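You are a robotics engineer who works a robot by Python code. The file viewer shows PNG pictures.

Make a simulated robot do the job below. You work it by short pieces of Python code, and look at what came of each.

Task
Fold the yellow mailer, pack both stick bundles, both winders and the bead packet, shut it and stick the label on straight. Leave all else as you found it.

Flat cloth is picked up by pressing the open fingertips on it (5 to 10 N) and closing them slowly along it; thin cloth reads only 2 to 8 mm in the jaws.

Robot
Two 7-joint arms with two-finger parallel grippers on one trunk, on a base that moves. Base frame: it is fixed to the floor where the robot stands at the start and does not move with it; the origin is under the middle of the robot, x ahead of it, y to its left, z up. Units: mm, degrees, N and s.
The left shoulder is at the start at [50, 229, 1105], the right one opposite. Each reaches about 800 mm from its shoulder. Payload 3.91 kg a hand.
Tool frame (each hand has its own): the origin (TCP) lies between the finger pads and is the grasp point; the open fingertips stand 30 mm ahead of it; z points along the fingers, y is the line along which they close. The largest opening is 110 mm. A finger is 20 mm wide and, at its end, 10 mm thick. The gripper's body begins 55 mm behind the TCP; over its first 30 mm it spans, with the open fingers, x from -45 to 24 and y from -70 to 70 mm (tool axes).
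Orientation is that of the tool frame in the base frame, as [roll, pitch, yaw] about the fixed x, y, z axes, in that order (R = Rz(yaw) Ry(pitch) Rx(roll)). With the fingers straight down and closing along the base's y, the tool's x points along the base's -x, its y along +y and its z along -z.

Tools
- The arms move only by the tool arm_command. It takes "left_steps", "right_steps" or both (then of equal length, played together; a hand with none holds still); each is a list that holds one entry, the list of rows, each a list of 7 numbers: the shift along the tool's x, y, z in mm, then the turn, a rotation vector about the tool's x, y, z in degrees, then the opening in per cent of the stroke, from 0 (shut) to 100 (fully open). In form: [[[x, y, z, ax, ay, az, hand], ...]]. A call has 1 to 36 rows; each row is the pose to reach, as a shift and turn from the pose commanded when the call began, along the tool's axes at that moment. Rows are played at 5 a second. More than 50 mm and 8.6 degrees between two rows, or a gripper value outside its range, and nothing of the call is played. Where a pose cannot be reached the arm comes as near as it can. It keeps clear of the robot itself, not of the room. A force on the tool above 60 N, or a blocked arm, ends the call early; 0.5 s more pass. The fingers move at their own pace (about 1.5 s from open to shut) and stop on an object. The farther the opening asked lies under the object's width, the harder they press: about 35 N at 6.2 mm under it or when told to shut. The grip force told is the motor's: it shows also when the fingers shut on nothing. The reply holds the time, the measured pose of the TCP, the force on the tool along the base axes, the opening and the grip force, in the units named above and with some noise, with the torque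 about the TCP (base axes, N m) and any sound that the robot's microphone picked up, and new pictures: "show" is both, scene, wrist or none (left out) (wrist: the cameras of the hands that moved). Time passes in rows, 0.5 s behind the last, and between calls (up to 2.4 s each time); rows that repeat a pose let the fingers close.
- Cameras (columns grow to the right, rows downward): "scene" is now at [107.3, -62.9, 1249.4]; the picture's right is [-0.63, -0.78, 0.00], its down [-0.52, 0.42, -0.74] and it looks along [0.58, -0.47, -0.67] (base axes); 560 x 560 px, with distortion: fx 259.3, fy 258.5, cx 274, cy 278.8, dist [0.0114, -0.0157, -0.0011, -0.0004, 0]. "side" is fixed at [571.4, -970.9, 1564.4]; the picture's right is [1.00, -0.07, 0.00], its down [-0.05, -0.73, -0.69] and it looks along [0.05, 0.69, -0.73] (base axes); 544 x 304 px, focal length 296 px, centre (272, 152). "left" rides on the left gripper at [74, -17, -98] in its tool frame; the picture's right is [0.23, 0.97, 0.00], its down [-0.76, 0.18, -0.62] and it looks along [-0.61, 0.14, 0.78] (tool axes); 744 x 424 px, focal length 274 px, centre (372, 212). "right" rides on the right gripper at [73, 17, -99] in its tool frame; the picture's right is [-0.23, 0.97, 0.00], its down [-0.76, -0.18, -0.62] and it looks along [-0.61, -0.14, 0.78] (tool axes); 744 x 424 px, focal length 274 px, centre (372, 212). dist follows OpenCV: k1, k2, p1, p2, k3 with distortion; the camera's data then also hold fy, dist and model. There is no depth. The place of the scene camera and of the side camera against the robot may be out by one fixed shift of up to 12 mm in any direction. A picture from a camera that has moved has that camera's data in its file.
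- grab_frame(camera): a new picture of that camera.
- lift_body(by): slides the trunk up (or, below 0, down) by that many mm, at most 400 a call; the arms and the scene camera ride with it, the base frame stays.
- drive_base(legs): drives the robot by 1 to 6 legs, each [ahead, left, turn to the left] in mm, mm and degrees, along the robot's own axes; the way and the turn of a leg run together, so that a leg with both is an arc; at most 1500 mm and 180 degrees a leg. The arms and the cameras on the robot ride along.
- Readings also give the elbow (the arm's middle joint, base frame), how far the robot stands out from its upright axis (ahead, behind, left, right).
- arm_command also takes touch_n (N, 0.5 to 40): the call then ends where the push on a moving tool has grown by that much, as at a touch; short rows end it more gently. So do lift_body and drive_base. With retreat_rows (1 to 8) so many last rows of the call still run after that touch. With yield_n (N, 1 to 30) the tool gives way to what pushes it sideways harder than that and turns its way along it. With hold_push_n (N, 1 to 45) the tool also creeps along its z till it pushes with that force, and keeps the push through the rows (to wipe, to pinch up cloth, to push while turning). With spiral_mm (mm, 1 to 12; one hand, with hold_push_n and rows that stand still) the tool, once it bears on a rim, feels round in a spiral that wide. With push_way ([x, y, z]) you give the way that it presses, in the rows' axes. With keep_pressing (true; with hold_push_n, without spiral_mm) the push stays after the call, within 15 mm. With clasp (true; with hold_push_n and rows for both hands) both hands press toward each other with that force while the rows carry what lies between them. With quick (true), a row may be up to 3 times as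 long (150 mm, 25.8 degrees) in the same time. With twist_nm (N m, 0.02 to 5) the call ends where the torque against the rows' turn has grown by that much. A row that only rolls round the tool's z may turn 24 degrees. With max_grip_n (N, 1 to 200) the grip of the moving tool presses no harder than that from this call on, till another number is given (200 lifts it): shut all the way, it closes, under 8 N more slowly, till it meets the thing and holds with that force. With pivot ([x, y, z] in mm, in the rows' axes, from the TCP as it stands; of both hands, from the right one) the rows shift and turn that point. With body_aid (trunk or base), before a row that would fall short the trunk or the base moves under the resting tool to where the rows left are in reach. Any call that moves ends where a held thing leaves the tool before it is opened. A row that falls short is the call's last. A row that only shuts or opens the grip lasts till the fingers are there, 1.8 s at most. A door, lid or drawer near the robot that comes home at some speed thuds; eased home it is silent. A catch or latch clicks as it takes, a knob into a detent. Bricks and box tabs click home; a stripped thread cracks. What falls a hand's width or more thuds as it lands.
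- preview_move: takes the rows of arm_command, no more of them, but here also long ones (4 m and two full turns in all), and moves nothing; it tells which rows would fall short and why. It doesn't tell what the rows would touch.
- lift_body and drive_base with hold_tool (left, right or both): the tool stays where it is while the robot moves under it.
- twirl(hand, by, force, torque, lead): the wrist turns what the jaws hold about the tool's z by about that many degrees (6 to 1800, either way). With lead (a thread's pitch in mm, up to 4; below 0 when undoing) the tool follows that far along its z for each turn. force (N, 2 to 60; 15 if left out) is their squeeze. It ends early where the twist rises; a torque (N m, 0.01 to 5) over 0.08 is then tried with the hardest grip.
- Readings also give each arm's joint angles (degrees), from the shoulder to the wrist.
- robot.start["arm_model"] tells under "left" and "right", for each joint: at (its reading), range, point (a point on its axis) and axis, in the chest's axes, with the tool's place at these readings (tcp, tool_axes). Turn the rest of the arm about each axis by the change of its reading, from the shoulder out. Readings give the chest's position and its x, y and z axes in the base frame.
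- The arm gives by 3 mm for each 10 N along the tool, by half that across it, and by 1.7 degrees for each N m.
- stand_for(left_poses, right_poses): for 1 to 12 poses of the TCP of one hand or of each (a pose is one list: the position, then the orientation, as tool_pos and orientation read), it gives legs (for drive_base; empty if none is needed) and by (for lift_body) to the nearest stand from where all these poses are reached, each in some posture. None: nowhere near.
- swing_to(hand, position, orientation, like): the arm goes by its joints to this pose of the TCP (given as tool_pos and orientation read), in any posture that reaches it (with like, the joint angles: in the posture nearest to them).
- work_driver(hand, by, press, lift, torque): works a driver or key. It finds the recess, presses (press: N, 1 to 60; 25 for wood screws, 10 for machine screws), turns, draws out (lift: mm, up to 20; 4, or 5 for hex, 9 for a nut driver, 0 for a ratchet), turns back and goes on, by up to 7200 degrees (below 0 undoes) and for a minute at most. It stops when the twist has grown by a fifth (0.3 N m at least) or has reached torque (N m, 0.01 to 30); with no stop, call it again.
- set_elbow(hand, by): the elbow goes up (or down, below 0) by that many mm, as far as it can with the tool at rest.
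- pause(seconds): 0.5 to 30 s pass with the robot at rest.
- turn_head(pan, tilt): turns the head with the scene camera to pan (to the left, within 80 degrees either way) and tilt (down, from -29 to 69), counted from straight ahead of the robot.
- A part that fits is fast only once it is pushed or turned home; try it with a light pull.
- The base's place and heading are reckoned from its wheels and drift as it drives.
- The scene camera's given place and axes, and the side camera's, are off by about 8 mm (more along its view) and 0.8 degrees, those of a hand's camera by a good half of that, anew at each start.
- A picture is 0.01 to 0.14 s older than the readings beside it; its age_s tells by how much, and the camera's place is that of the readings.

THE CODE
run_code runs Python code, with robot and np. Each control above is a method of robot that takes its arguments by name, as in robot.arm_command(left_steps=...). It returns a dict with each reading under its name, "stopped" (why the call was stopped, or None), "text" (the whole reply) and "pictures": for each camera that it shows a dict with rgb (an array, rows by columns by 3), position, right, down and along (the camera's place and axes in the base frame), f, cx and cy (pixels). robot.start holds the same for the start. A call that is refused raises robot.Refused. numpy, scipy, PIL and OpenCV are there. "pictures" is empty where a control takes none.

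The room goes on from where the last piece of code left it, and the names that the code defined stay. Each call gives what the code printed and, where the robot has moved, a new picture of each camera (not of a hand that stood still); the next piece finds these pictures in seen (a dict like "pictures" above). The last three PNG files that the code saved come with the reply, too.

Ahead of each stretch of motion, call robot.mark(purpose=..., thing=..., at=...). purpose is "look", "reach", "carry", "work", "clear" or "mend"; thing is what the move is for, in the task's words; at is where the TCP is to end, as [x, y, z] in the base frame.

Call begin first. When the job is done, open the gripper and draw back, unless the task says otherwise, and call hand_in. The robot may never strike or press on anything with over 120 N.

Request:
begin()

```text
The code runs in /workdir/runs/start0.
time: 0.0
left_tool_pos: [286.0, -43.3, 1060.6]
left_orientation: [-180.0, -0.1, 180.0]
left_wrist_force: [0.4, -0.5, -0.6]
left_ft_torque: [0.04, 0.02, -0.04]
left_opening: 109.9
left_gripper_force: 0.1
left_joint angles: [108.4, 7.2, -78.1, 108.7, -68.0, 97.0, -75.2]
left_elbow: [343.8, 247.5, 1205.7]
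right_tool_pos: [284.3, -401.3, 1026.5]
right_orientation: [-179.9, 0.0, -179.9]
right_wrist_force: [-0.5, -1.3, -0.9]
right_ft_torque: [0.0, 0.02, 0.0]
right_opening: 109.9
right_gripper_force: 0.0
right_joint angles: [43.6, 103.2, -25.8, 126.1, -71.2, 99.0, -150.0]
right_elbow: [18.9, -535.2, 1162.4]
trunk travel left (down, up): [-325.0, 178.0]
robot x, y, heading: [-1.1, 1.4, 0.0]
stands out: [408.0, 295.0, 308.0, 600.0]
chest position: [-0.1, 0.4, 1104.9]
chest axes: [[1.0, 0.0, 0.0], [0.0, 1.0, 0.0], [0.0, 0.0, 1.0]]
head pan, tilt: [-38.8, 42.1]
at 0 s; pictures: scene, right, left, side
```

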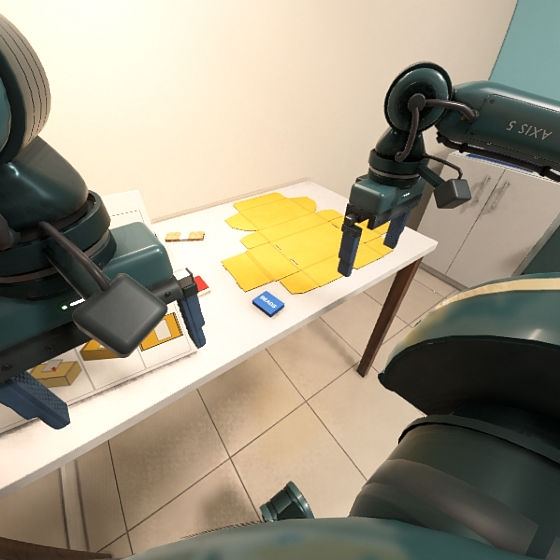

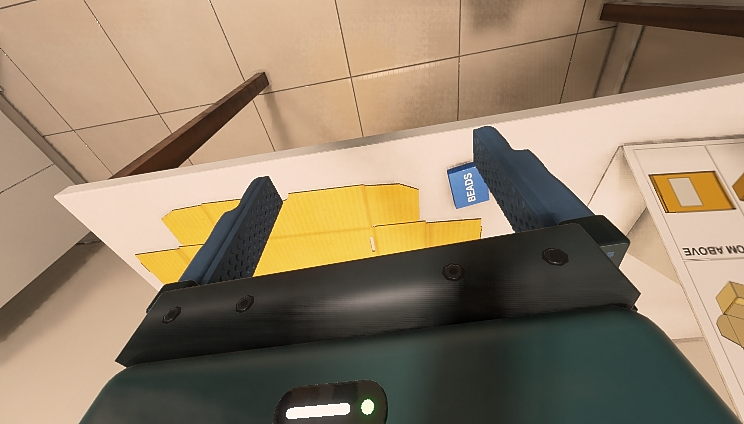

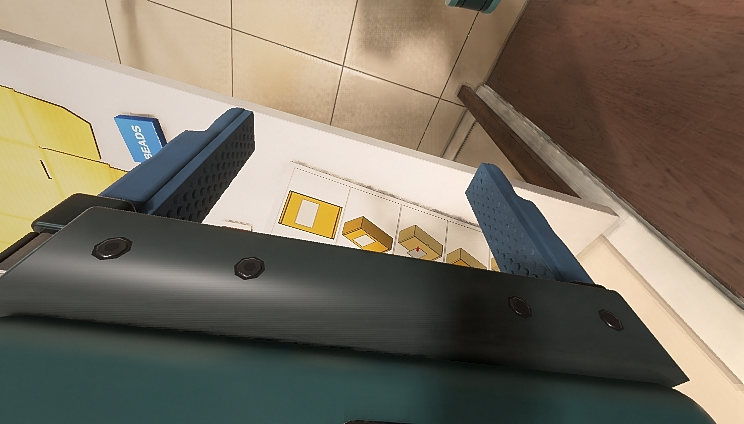

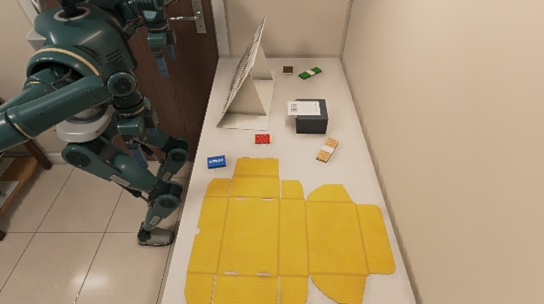

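```python
import numpy as np, cv2, json
from PIL import Image
st=robot.start
print(st.keys())
for k,v in st['pictures'].items():
    print(k,{a:(b if a!='rgb' else b.shape) for a,b in v.items()})
print(st['arm_model'])
def up(im,box=None,s=3,name='a.png'):
    if box: im=im[box[1]:box[3],box[0]:box[2]]
    im=cv2.resize(im,None,fx=s,fy=s,interpolation=cv2.INTER_CUBIC)
    Image.fromarray(im).save(name)
up(st['pictures']['side']['rgb'],(150,0,420,304),4,'side.png')
up(st['pictures']['scene']['rgb'],(0,150,450,450),3,'scene.png')
```

```text
dict_keys(['stopped', 'text', 'time', 'left_tool_pos', 'left_orientation', 'left_wrist_force', 'left_ft_torque', 'left_opening', 'left_gripper_force', 'left_joint angles', 'left_elbow', 'right_tool_pos', 'right_orientation', 'right_wrist_force', 'right_ft_torque', 'right_opening', 'right_gripper_force', 'right_joint angles', 'right_elbow', 'trunk travel left (down, up)', 'robot x, y, heading', 'stands out', 'chest position', 'chest axes', 'head pan, tilt', 'pictures', 'arm_model'])
scene {'position': array([ 107.3,  -62.9, 1249.4]), 'right': array([-0.6272, -0.7788,  0.    ]), 'down': array([-0.522 ,  0.4204, -0.7422]), 'along': array([ 0.578 , -0.4655, -0.6702]), 'f': 259.3, 'cx': 274.0, 'cy': 278.8, 'fy': 258.5, 'dist': array([ 0.0114, -0.0157, -0.0011, -0.0004,  0.    ]), 'model': 'radial', 'age_s': 0.044, 'rgb': (560, 560, 3)}
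right {'position': array([ 212.6, -384.7, 1122.4]), 'right': array([2.266e-01, 9.740e-01, 2.000e-04]), 'down': array([ 0.7622, -0.1774,  0.6226]), 'along': array([ 0.6064, -0.1409, -0.7826]), 'f': 273.8, 'cx': 372.0, 'cy': 212.0, 'age_s': 0.053, 'rgb': (424, 744, 3)}
left {'position': array([ 211.4,  -62.2, 1160.1]), 'right': array([-2.281e-01,  9.737e-01, -2.000e-04]), 'down': array([0.761 , 0.1783, 0.6236]), 'along': array([ 0.6073,  0.1422, -0.7817]), 'f': 273.8, 'cx': 372.0, 'cy': 212.0, 'age_s': 0.035, 'rgb': (424, 744, 3)}
side {'position': array([ 571.4, -970.9, 1564.4]), 'right': array([ 0.9977, -0.0683,  0.    ]), 'down': array([-0.0497, -0.7251, -0.6869]), 'along': array([ 0.0469,  0.6853, -0.7267]), 'f': 296.5, 'cx': 272.0, 'cy': 152.0, 'age_s': 0.036, 'rgb': (304, 544, 3)}
{'left': {'at': [108.36, 7.19, -78.08, 108.66, -68.02, 97.01, -75.2], 'range': [[-66.0, 170.0], [-23.0, 147.0], [-147.0, 147.0], [2.0, 144.0], [-164.0, 164.0], [-115.0, 115.0], [-172.0, 172.0]], 'point': [[50.0, 164.6, 0.0], [50.0, 229.0, 0.0], [137.6, 240.6, 29.1], [342.9, 248.4, 101.5], [336.8, 152.4, 120.7], [285.3, -43.4, 145.7], [285.3, -43.4, 90.7]], 'axis': [[0.0, -1.0, 0.0], [-0.3149, 0.0, 0.9491], [-0.9417, -0.1252, -0.3124], [0.3327, -0.205, -0.9205], [0.2527, 0.9598, -0.1224], [0.967, -0.2547, -0.0003], [0.0004, 0.0003, 1.0]], 'slides': [False, False, False, False, False, False, False], 'tcp': [285.2, -43.4, -44.3], 'tool_axes': [[-1.0, -0.0008, 0.0004], [-0.0008, 1.0, -0.0003], [-0.0004, -0.0003, -1.0]]}, 'right': {'at': [43.61, 103.2, -25.8, 126.12, -71.16, 99.0, -150.01], 'range': [[-66.0, 170.0], [-23.0, 147.0], [-147.0, 147.0], [2.0, 144.0], [-164.0, 164.0], [-115.0, 115.0], [-172.0, 172.0]], 'point': [[50.0, -164.6, 0.0], [50.0, -229.0, 0.0], [35.4, -319.5, 15.4], [20.1, -532.8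, 57.5], [110.8, -502.3, 78.9], [285.3, -401.6, 110.8], [285.3, -401.6, 55.8]], 'axis': [[0.0, -1.0, 0.0], [-0.7241, 0.0, -0.6897], [-0.1575, -0.9736, 0.1654], [-0.2895, 0.2056, 0.9348], [0.8555, 0.4937, 0.1563], [-0.4998, 0.8661, 0.0001], [-0.0002, 0.0, -1.0]], 'slides': [False, False, False, False, False, False, False], 'tcp': [285.3, -401.6, -79.2], 'tool_axes': [[-1.0, 0.0, 0.0002], [0.0, 1.0, 0.0], [-0.0002, 0.0, -1.0]]}}
at 0 s; pictures: side.png, scene.png
```

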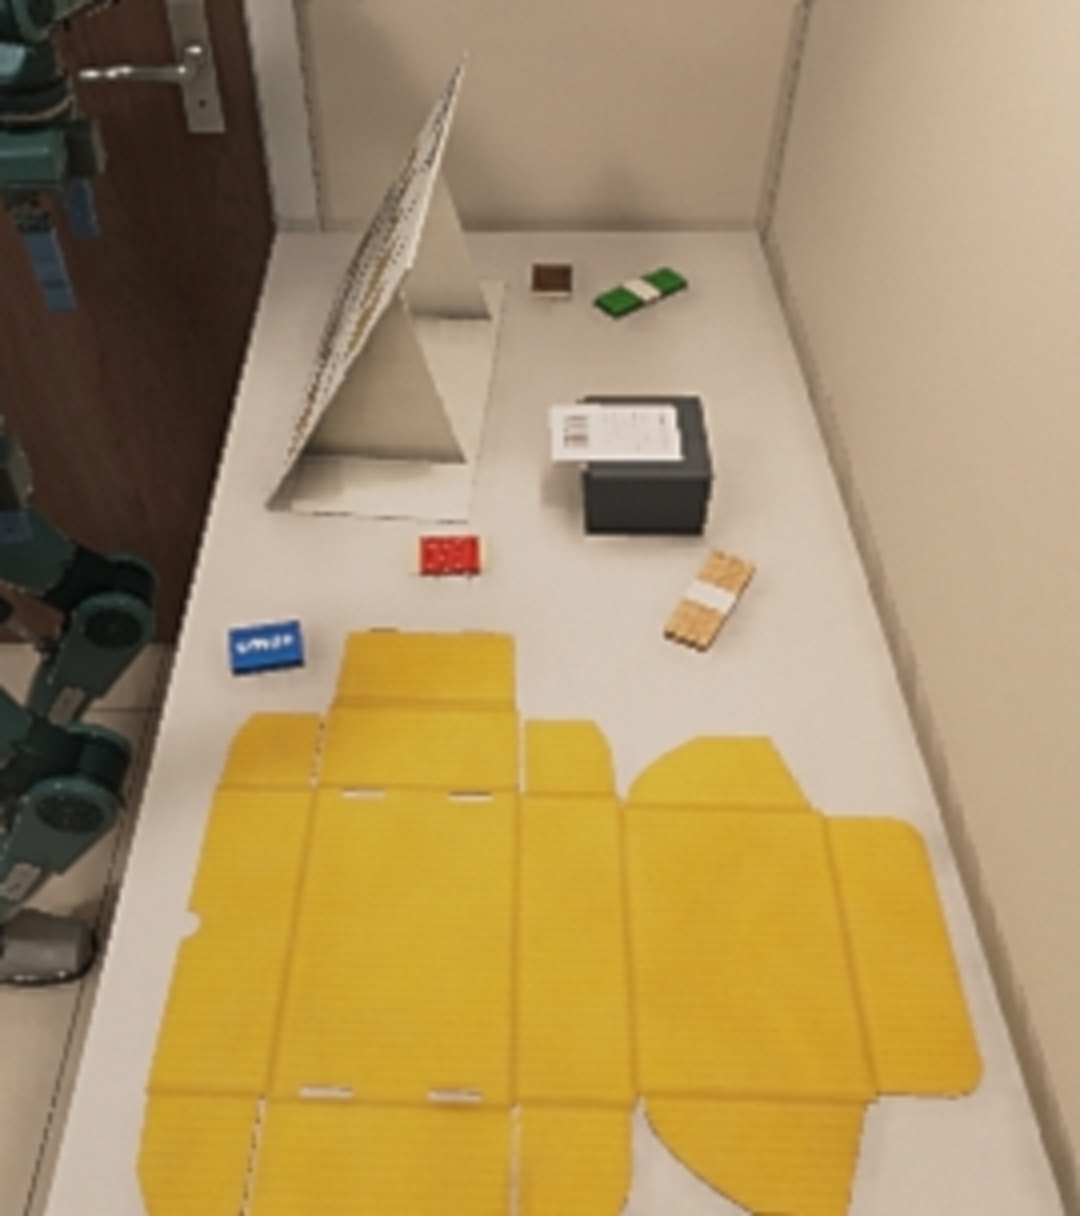

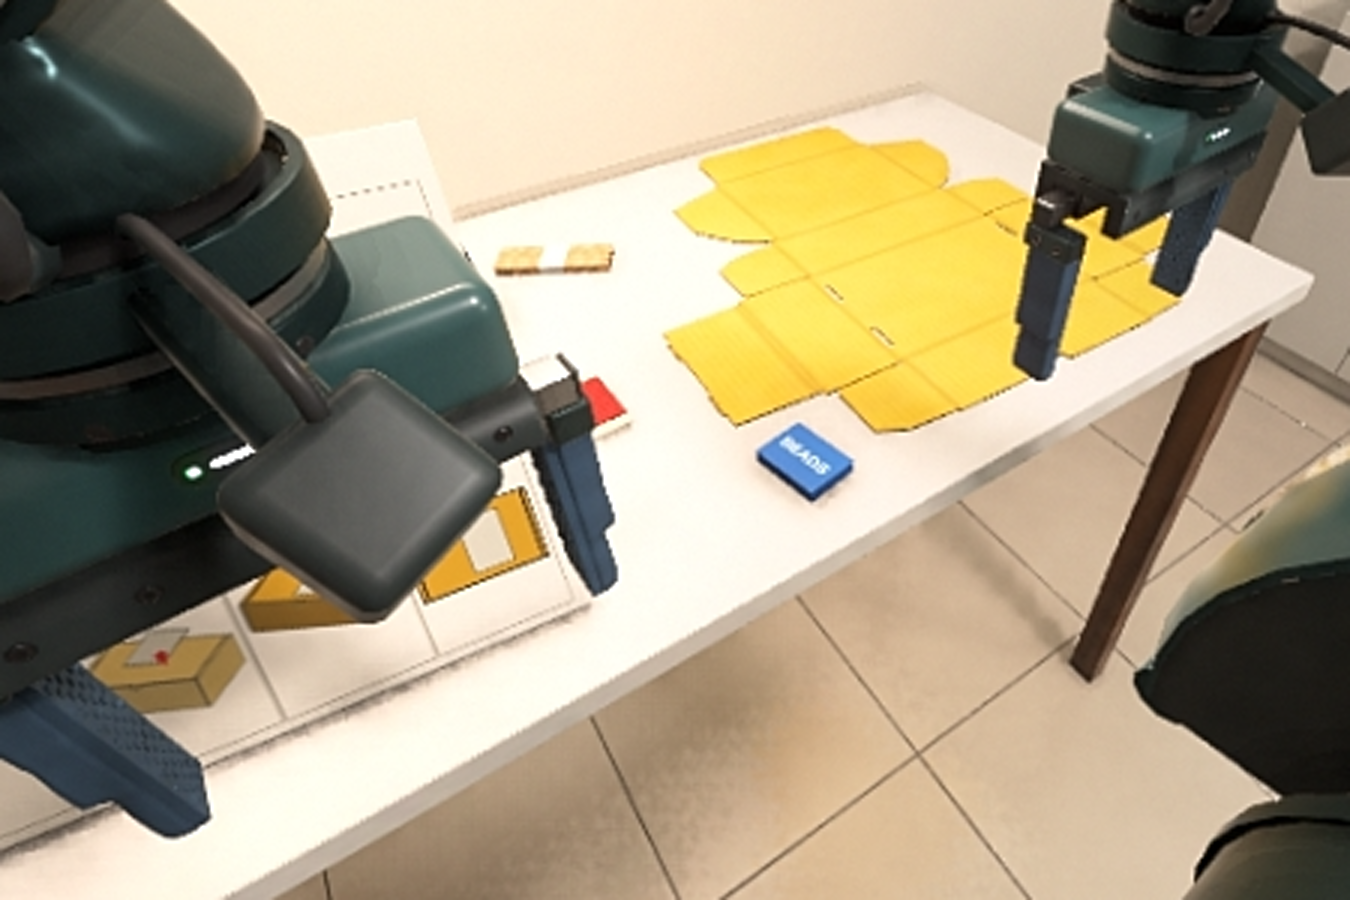

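```python
def ray(c,u,v):
    fy=c.get('fy',c['f'])
    if 'dist' in c and c['dist'] is not None:
        K=np.array([[c['f'],0,c['cx']],[0,fy,c['cy']],[0,0,1.]])
        x,y=cv2.undistortPoints(np.array([[[u,v]]],float),K,np.array(c['dist'],float))[0,0]
    else:
        x,y=(u-c['cx'])/c['f'],(v-c['cy'])/fy
    d=np.array(c['along'])+x*np.array(c['right'])+y*np.array(c['down'])
    return np.array(c['position'],float),d/np.linalg.norm(d)
def proj(c,P):
    P=np.atleast_2d(np.array(P,float))-np.array(c['position'])
    z=P@np.array(c['along']); x=P@np.array(c['right'])/z; y=P@np.array(c['down'])/z
    if 'dist' in c and c['dist'] is not None:
        k1,k2,p1,p2,k3=c['dist']; r2=x*x+y*y; f=1+k1*r2+k2*r2**2+k3*r2**3
        x,y=x*f+2*p1*x*y+p2*(r2+2*x*x), y*f+p1*(r2+2*y*y)+2*p2*x*y
    return np.stack([c['cx']+c['f']*x,c['cy']+c.get('fy',c['f'])*y],1)
def onz(c,u,v,z):
    o,d=ray(c,u,v); return o+d*(z-o[2])/d[2]
def tri(obs):
    A=np.zeros((3,3));b=np.zeros(3);rs=[]
    for c,u,v in obs:
        o,d=ray(c,u,v);M=np.eye(3)-np.outer(d,d);A+=M;b+=M@o;rs.append((o,M))
    P=np.linalg.solve(A,b)
    return P,[round(float(np.linalg.norm(M@(P-o))),1) for o,M in rs]
np.set_printoptions(precision=1,suppress=True)
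P0=st['pictures']
S=lambda x,y:(P0['side'],150+(x+.5)/4-.5,(y+.5)/4-.5)
C=lambda x,y:(P0['scene'],(x+.5)/3-.5,150+(y+.5)/3-.5)
print('inner wall far corner',tri([S(514,634),C(667,333)]))
print('inner wall near corner',tri([S(347,632),C(736,425)]))
print('slot far',tri([S(471,796),C(834,292)]))
print('slot near',tri([S(362,793),C(881,336)]))
print('lid corner',tri([S(770,738),C(675,212)]))
print('beads',tri([S(266,642),C(805,457)]))
print('sticks',tri([S(711,598),C(554,256)]))
up(P0['right']['rgb'],(100,120,744,424),2,'r.png')
up(P0['left']['rgb'],(0,60,600,300),2,'l.png')
```

```text
inner wall far corner (array([ 634.7, -299.8,  815. ]), [5.5, 5.5])
inner wall near corner (array([ 494.6, -283.1,  813.5]), [2.5, 2.5])
slot far (array([ 589.1, -459.6,  813.7]), [4.4, 4.4])
slot near (array([ 507.8, -449.5,  813.2]), [2.9, 2.9])
lid corner (array([ 826.9, -421.9,  811.7]), [6.3, 6.3])
beads (array([ 427. , -299. ,  822.7]), [3.6, 3.6])
sticks (array([ 809.7, -273.2,  820.1]), [4.2, 4.2])
at 0 s; pictures: r.png, l.png
```

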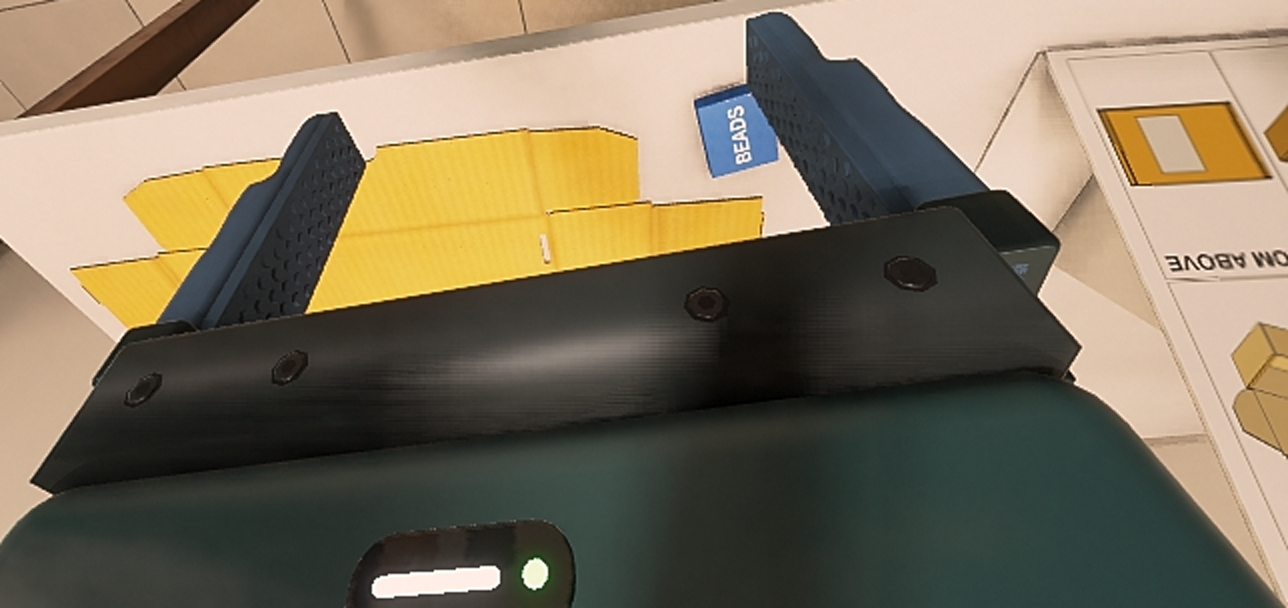

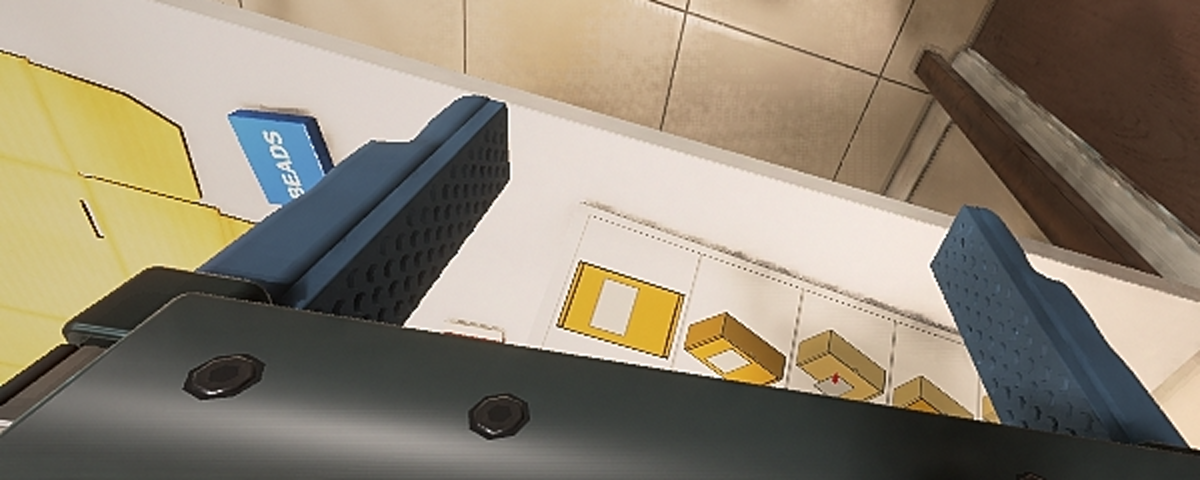

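```python
def topview(c,z,x0,x1,y0,y1,s=1.0,grid=50,name=None):
    # image: up = +x, left = +y
    xs=np.arange(x1,x0,-1/s); ys=np.arange(y1,y0,-1/s)
    X,Y=np.meshgrid(xs,ys,indexing='ij')
    P=np.stack([X.ravel(),Y.ravel(),np.full(X.size,z)],1)
    uv=proj(c,P).astype(np.float32)
    bad=((P-np.array(c['position']))@np.array(c['along']))<10
    uv[bad]=-100
    im=cv2.remap(c['rgb'],uv[:,0].reshape(X.shape),uv[:,1].reshape(X.shape),cv2.INTER_CUBIC)
    im=np.ascontiguousarray(im)
    if grid:
        ov=im.copy()
        for x in np.arange(np.ceil(x0/grid)*grid,x1,grid):
            r=int(round((x1-x)*s)); cv2.line(ov,(0,r),(im.shape[1],r),(0,0,255),1)
            cv2.putText(im,str(int(x)),(2,r-2),0,0.4,(0,0,160),1);cv2.putText(ov,str(int(x)),(2,r-2),0,0.4,(0,0,160),1)
        for y in np.arange(np.ceil(y0/grid)*grid,y1,grid):
            q=int(round((y1-y)*s)); cv2.line(ov,(q,0),(q,im.shape[0]),(0,0,255),1)
            cv2.putText(im,str(int(y)),(q+2,12),0,0.4,(0,0,160),1);cv2.putText(ov,str(int(y)),(q+2,12),0,0.4,(0,0,160),1)
        im=cv2.addWeighted(im,0.75,ov,0.25,0)
    if name: Image.fromarray(im).save(name)
    return im
topview(P0['side'],812,330,1030,-800,550,1.1,name='t1.png')
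topview(P0['scene'],812,330,1030,-1000,0,1.3,name='t2.png');
```

```text
at 0 s; pictures: t1.png, t2.png
```

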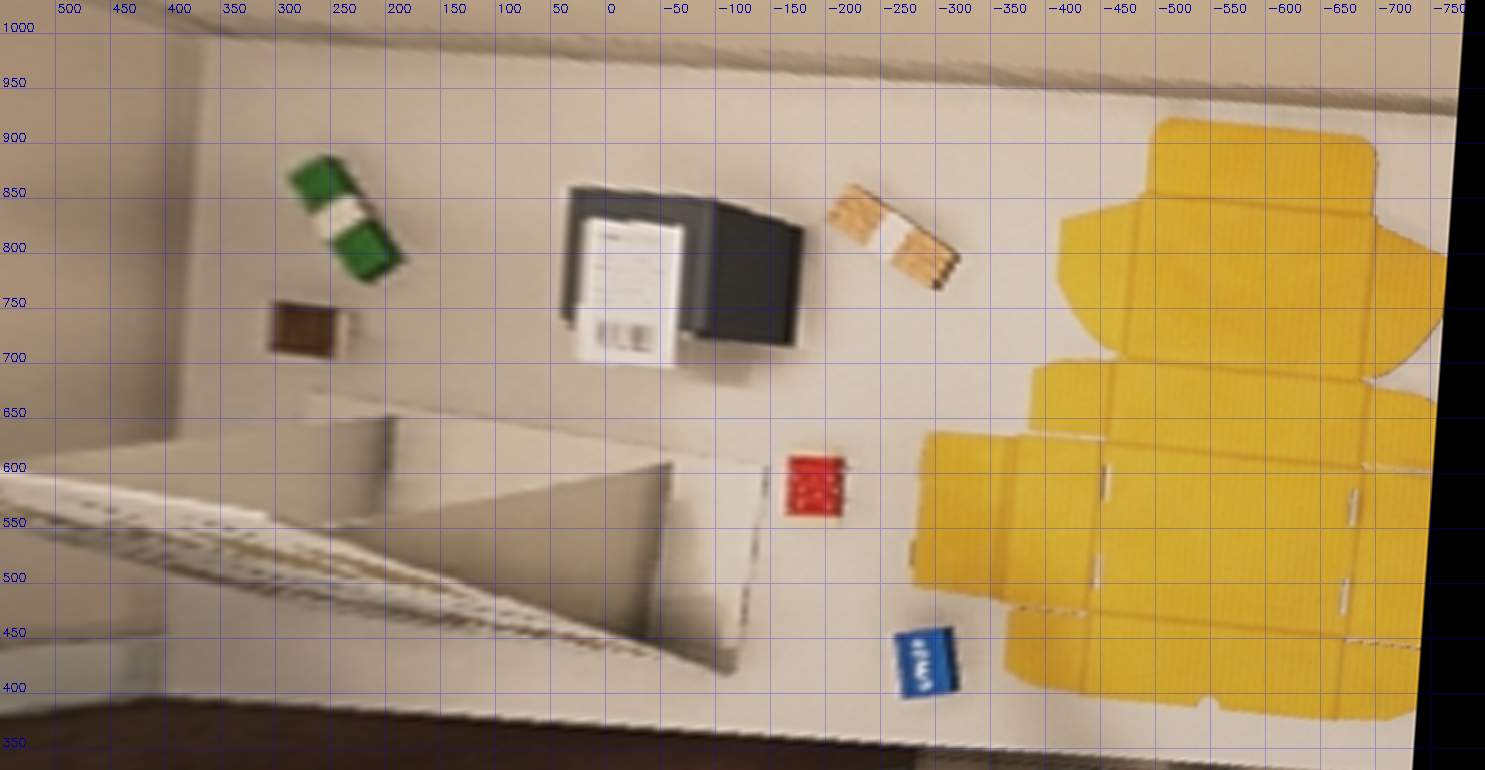

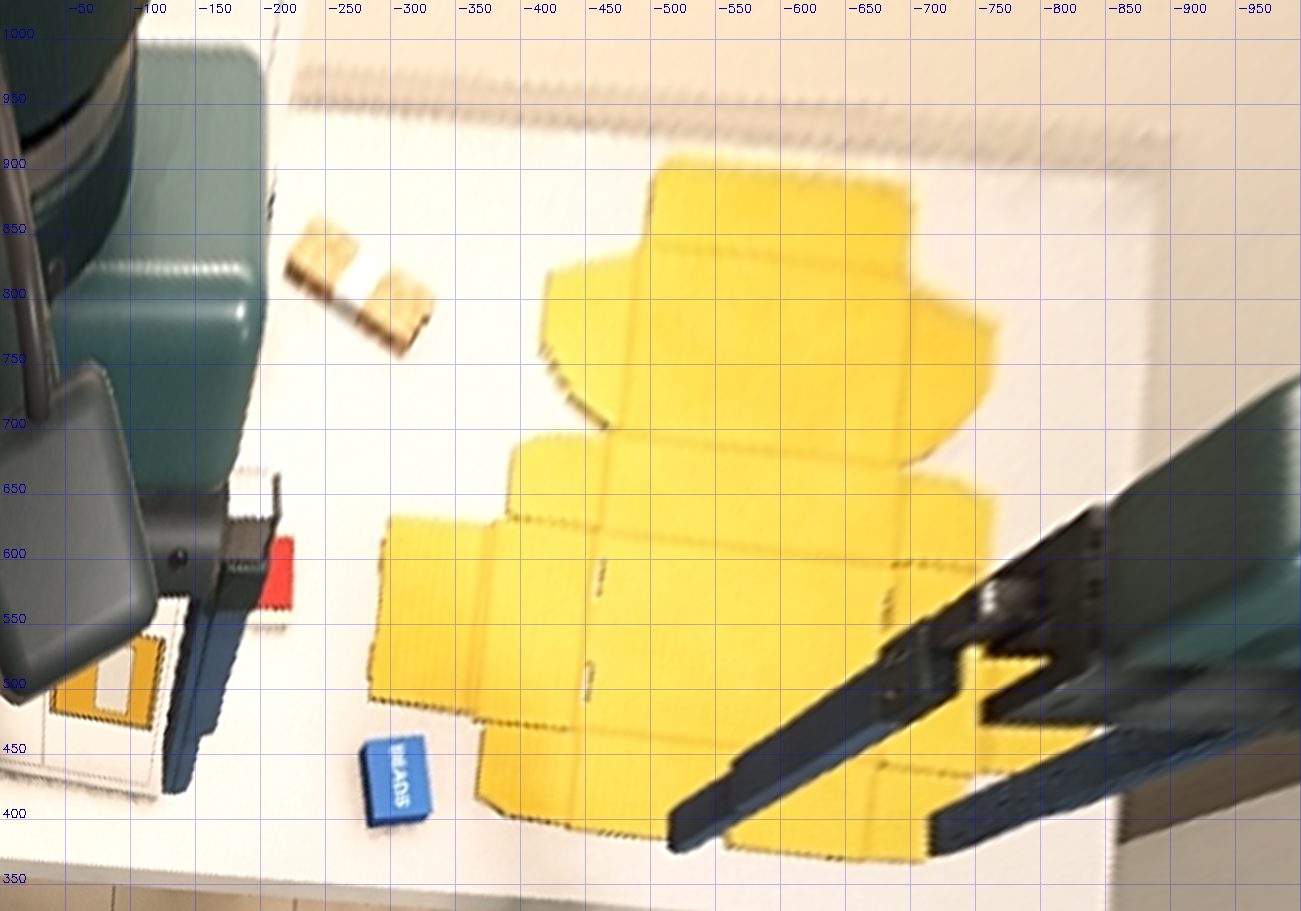

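```python
from scipy.spatial.transform import Rotation as Rot, Slerp
def Rof(o): return Rot.from_euler('xyz',o,degrees=True).as_matrix()
def eul(R): return Rot.from_matrix(R).as_euler('xyz',degrees=True)
last=dict(st)
cmd={h:[np.array(st[h+'_tool_pos'],float),Rof(st[h+'_orientation']),100.] for h in('left','right')}
def sync(h,r=None):
    r=r or last
    cmd[h][0]=np.array(r[h+'_tool_pos'],float); cmd[h][1]=Rof(r[h+'_orientation'])
def rows_of(h,poses):
    p0,R0,_=cmd[h]; out=[]
    for p,R,g in poses:
        d=R0.T@(np.array(p)-p0); rv=Rot.from_matrix(R0.T@R).as_rotvec(degrees=True)
        out.append([float(x) for x in (*d,*rv,g)])
    return out
def lin(a,b,n=None,step=40,astep=7,ease=False):
    (p0,R0,g0),(p1,R1,g1)=a,b
    p0=np.array(p0,float);p1=np.array(p1,float)
    ang=np.degrees(Rot.from_matrix(R0.T@R1).magnitude())
    if n is None: n=max(1,int(np.ceil(max(np.linalg.norm(p1-p0)/step,ang/astep))))
    sl=Slerp([0,1],Rot.from_matrix([R0,R1]))
    ts=np.arange(1,n+1)/n
    return [(p0+(p1-p0)*t,sl(t).as_matrix(),g0+(g1-g0)*t) for t in ts]
def show(r,hs=('left','right')):
    print('t',r['time'],'stopped:',r['stopped'])
    for h in hs:
        if h+'_tool_pos' in r:
            print(' ',h,np.array(r[h+'_tool_pos']),np.array(r[h+'_orientation']),'F',np.array(r[h+'_wrist_force']),'open',r[h+'_opening'],'gf',r[h+'_gripper_force'])
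    for l in r['text'].split('\n'):
        k=l.split(':')[0]
        if not any(k.endswith(s) for s in('tool_pos','orientation','wrist_force','opening','gripper_force','joint angles','elbow','ft_torque','time','chest axes','chest position','stands out','head pan, tilt','robot x, y, heading','(down, up)')): print('  |',l)
tgt=(np.array([270,310,1060.]),cmd['left'][1],100)
r=robot.preview_move(left_steps=[rows_of('left',lin(cmd['left'],tgt))])
print(r['text'])
```

```text
every row is in reach
at 0 s; pictures: scene, side
```

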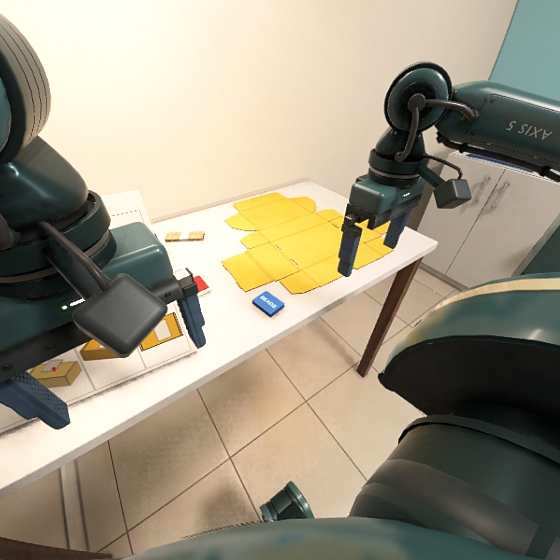

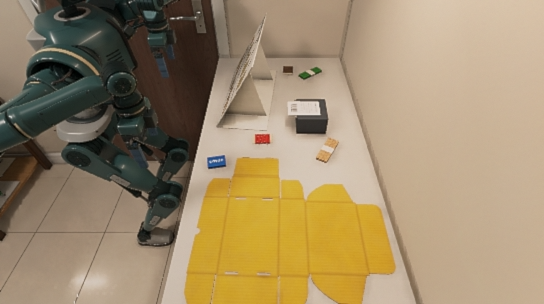

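```python
robot.mark(purpose='look',thing='instruction card for the mailer',at=[286,-43,1060])
r=robot.turn_head(pan=14,tilt=36); last=r; show(r)
Pc1=r['pictures']['scene']
up(Pc1['rgb'],(60,100,500,460),3,'a.png')
```

```text
t 1.6 stopped: None
  left [ 286.   -43.3 1060.6] [-180.    -0.1  180. ] F [-0.5 -0.3  0.5] open 109.9 gf 0.0
  right [ 284.3 -401.3 1026.5] [-179.9    0.  -179.9] F [-0.9  0.6 -0.6] open 109.9 gf 0.1
at 2 s; pictures: scene, side, a.png
```

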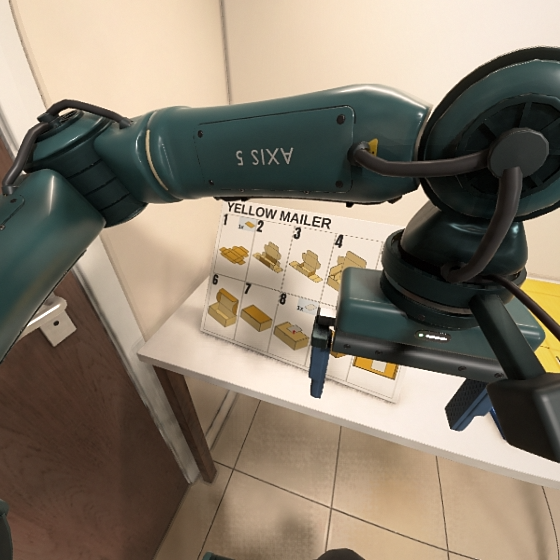

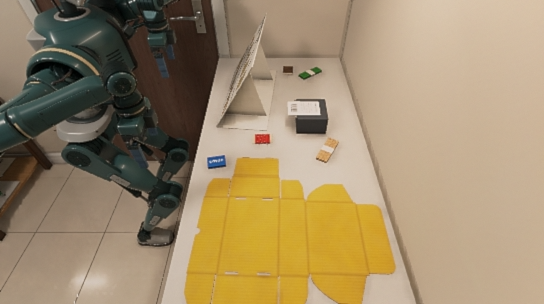

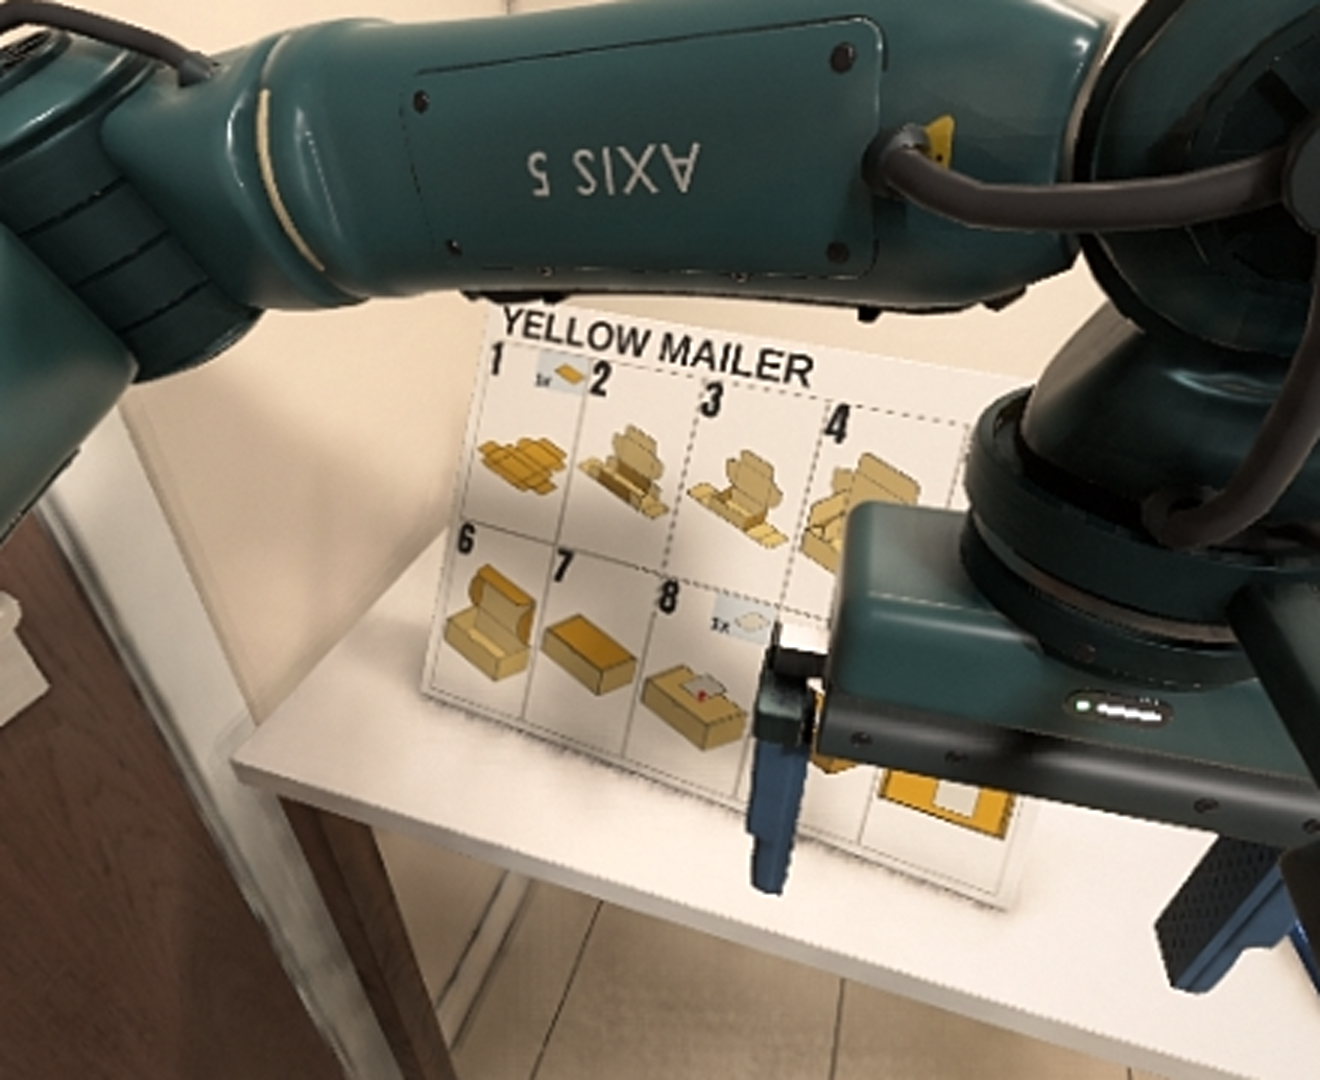

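```python
robot.mark(purpose='reach',thing='yellow mailer blank',at=[350,-590,1060])
r=robot.drive_base(legs=[[97,-516,-6]]); last=r; show(r); print(r['robot x, y, heading'],r['chest position'])
Pc2=r['pictures']['scene']
sync('left');sync('right')
up(Pc2['rgb'],(0,60,560,460),2.5,'a.png')
```

```text
t 6.7 stopped: None
  left [ 350. -577. 1061.] [-179.9   -0.1  174.6] F [0.3 0.6 0.5] open 109.9 gf 0.0
  right [ 316.7 -932.5 1026.7] [180.   -0.1 174.5] F [-0.1  0.9  0.4] open 109.9 gf 0.1
[75.1, -506.3, -5.5] [70.7, -506.2, 1104.3]
at 7 s; pictures: scene, right, left, side, a.png
```

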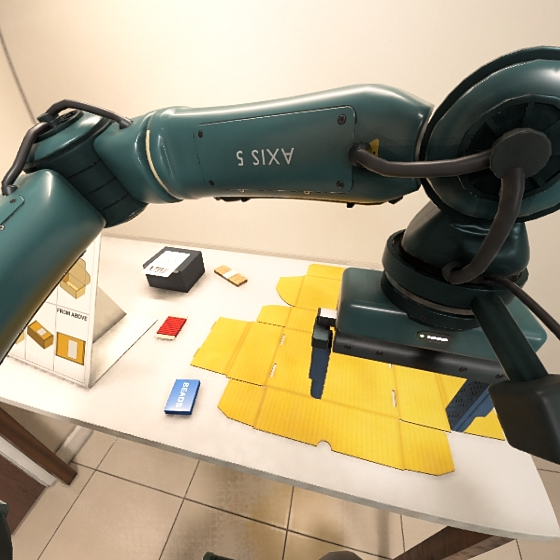

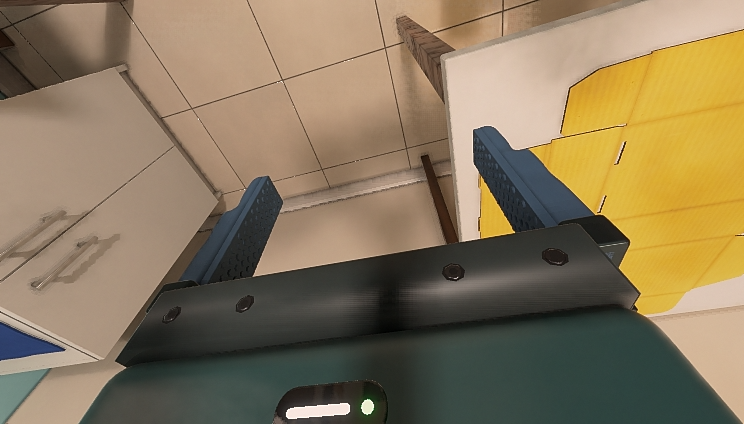

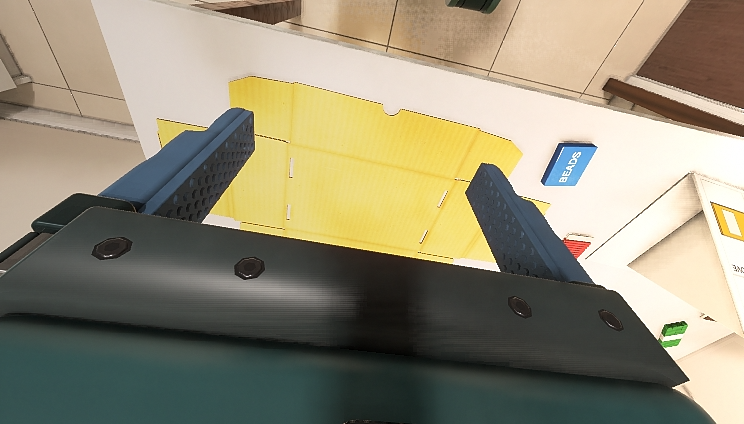

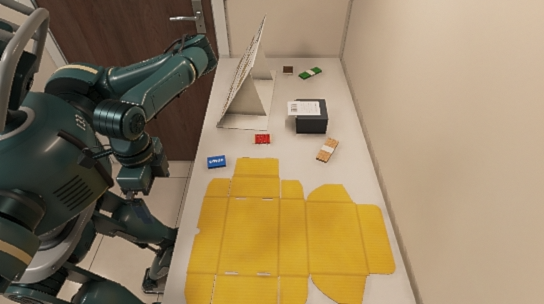

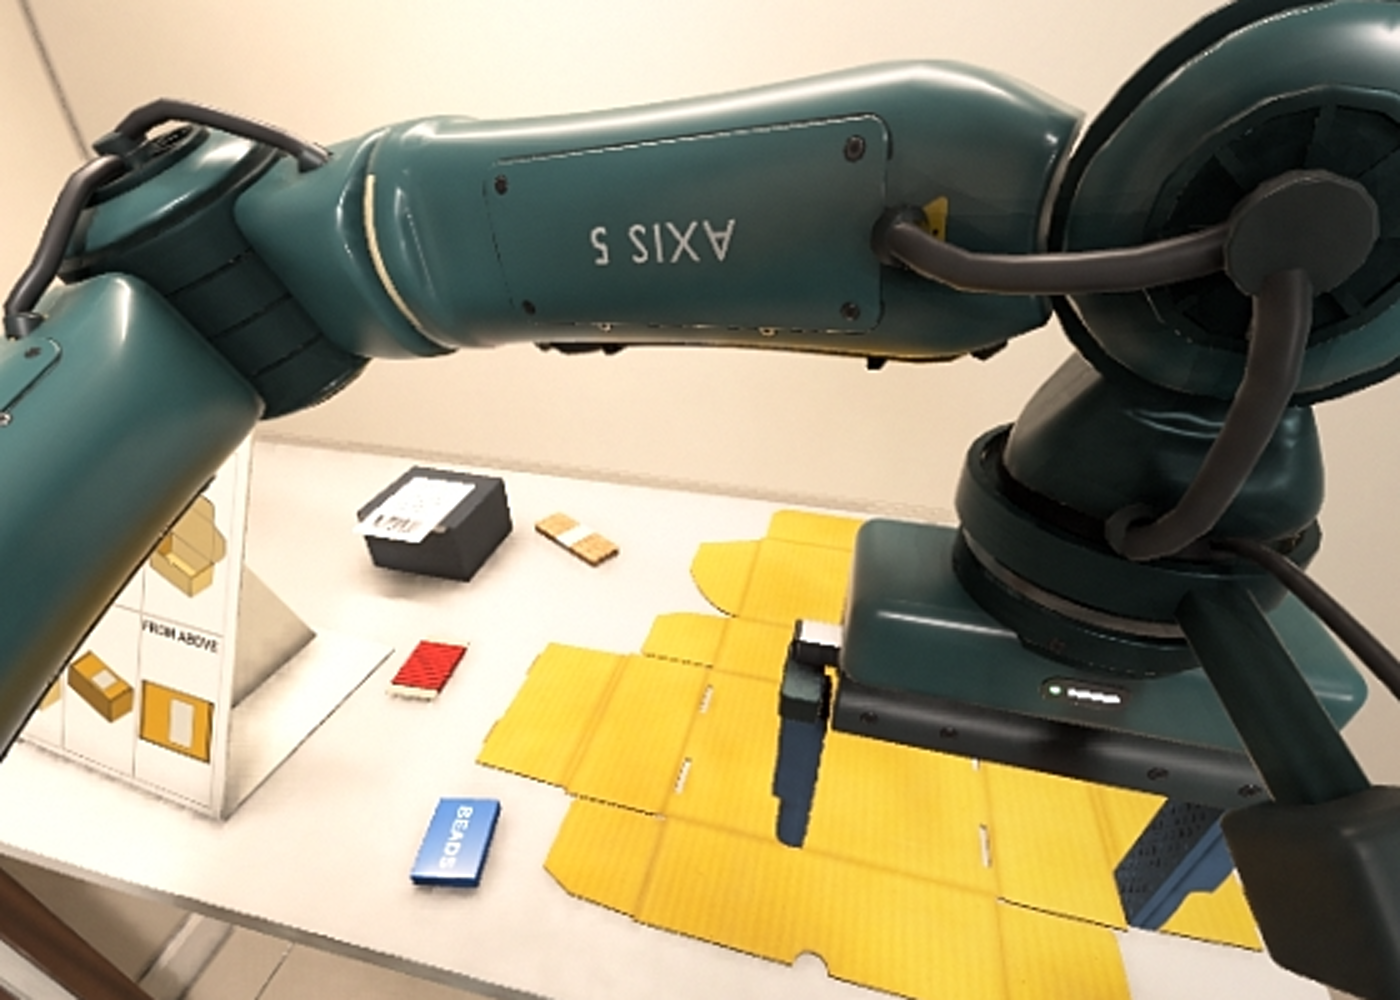

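```python
P2=dict(seen)
def avg_frame(cam,n=4):
    fs=[robot.grab_frame(camera=cam)['pictures'][cam] for i in range(n)]
    c=dict(fs[-1]); c['rgb']=np.mean([f['rgb'].astype(float) for f in fs],0).round().astype(np.uint8)
    for k in('position','right','down','along'): c[k]=np.mean([np.array(f[k]) for f in fs],0)
    return c
for k in ('left','right','scene','side'): P2[k]=avg_frame(k,3)
up(P2['left']['rgb'],(140,50,620,280),3,'a.png')
up(P2['right']['rgb'],(430,0,744,330),4,'b.png')
up(P2['scene']['rgb'],(170,250,560,490),4,'c.png')
```

```text
at 7 s; pictures: a.png, b.png, c.png
```

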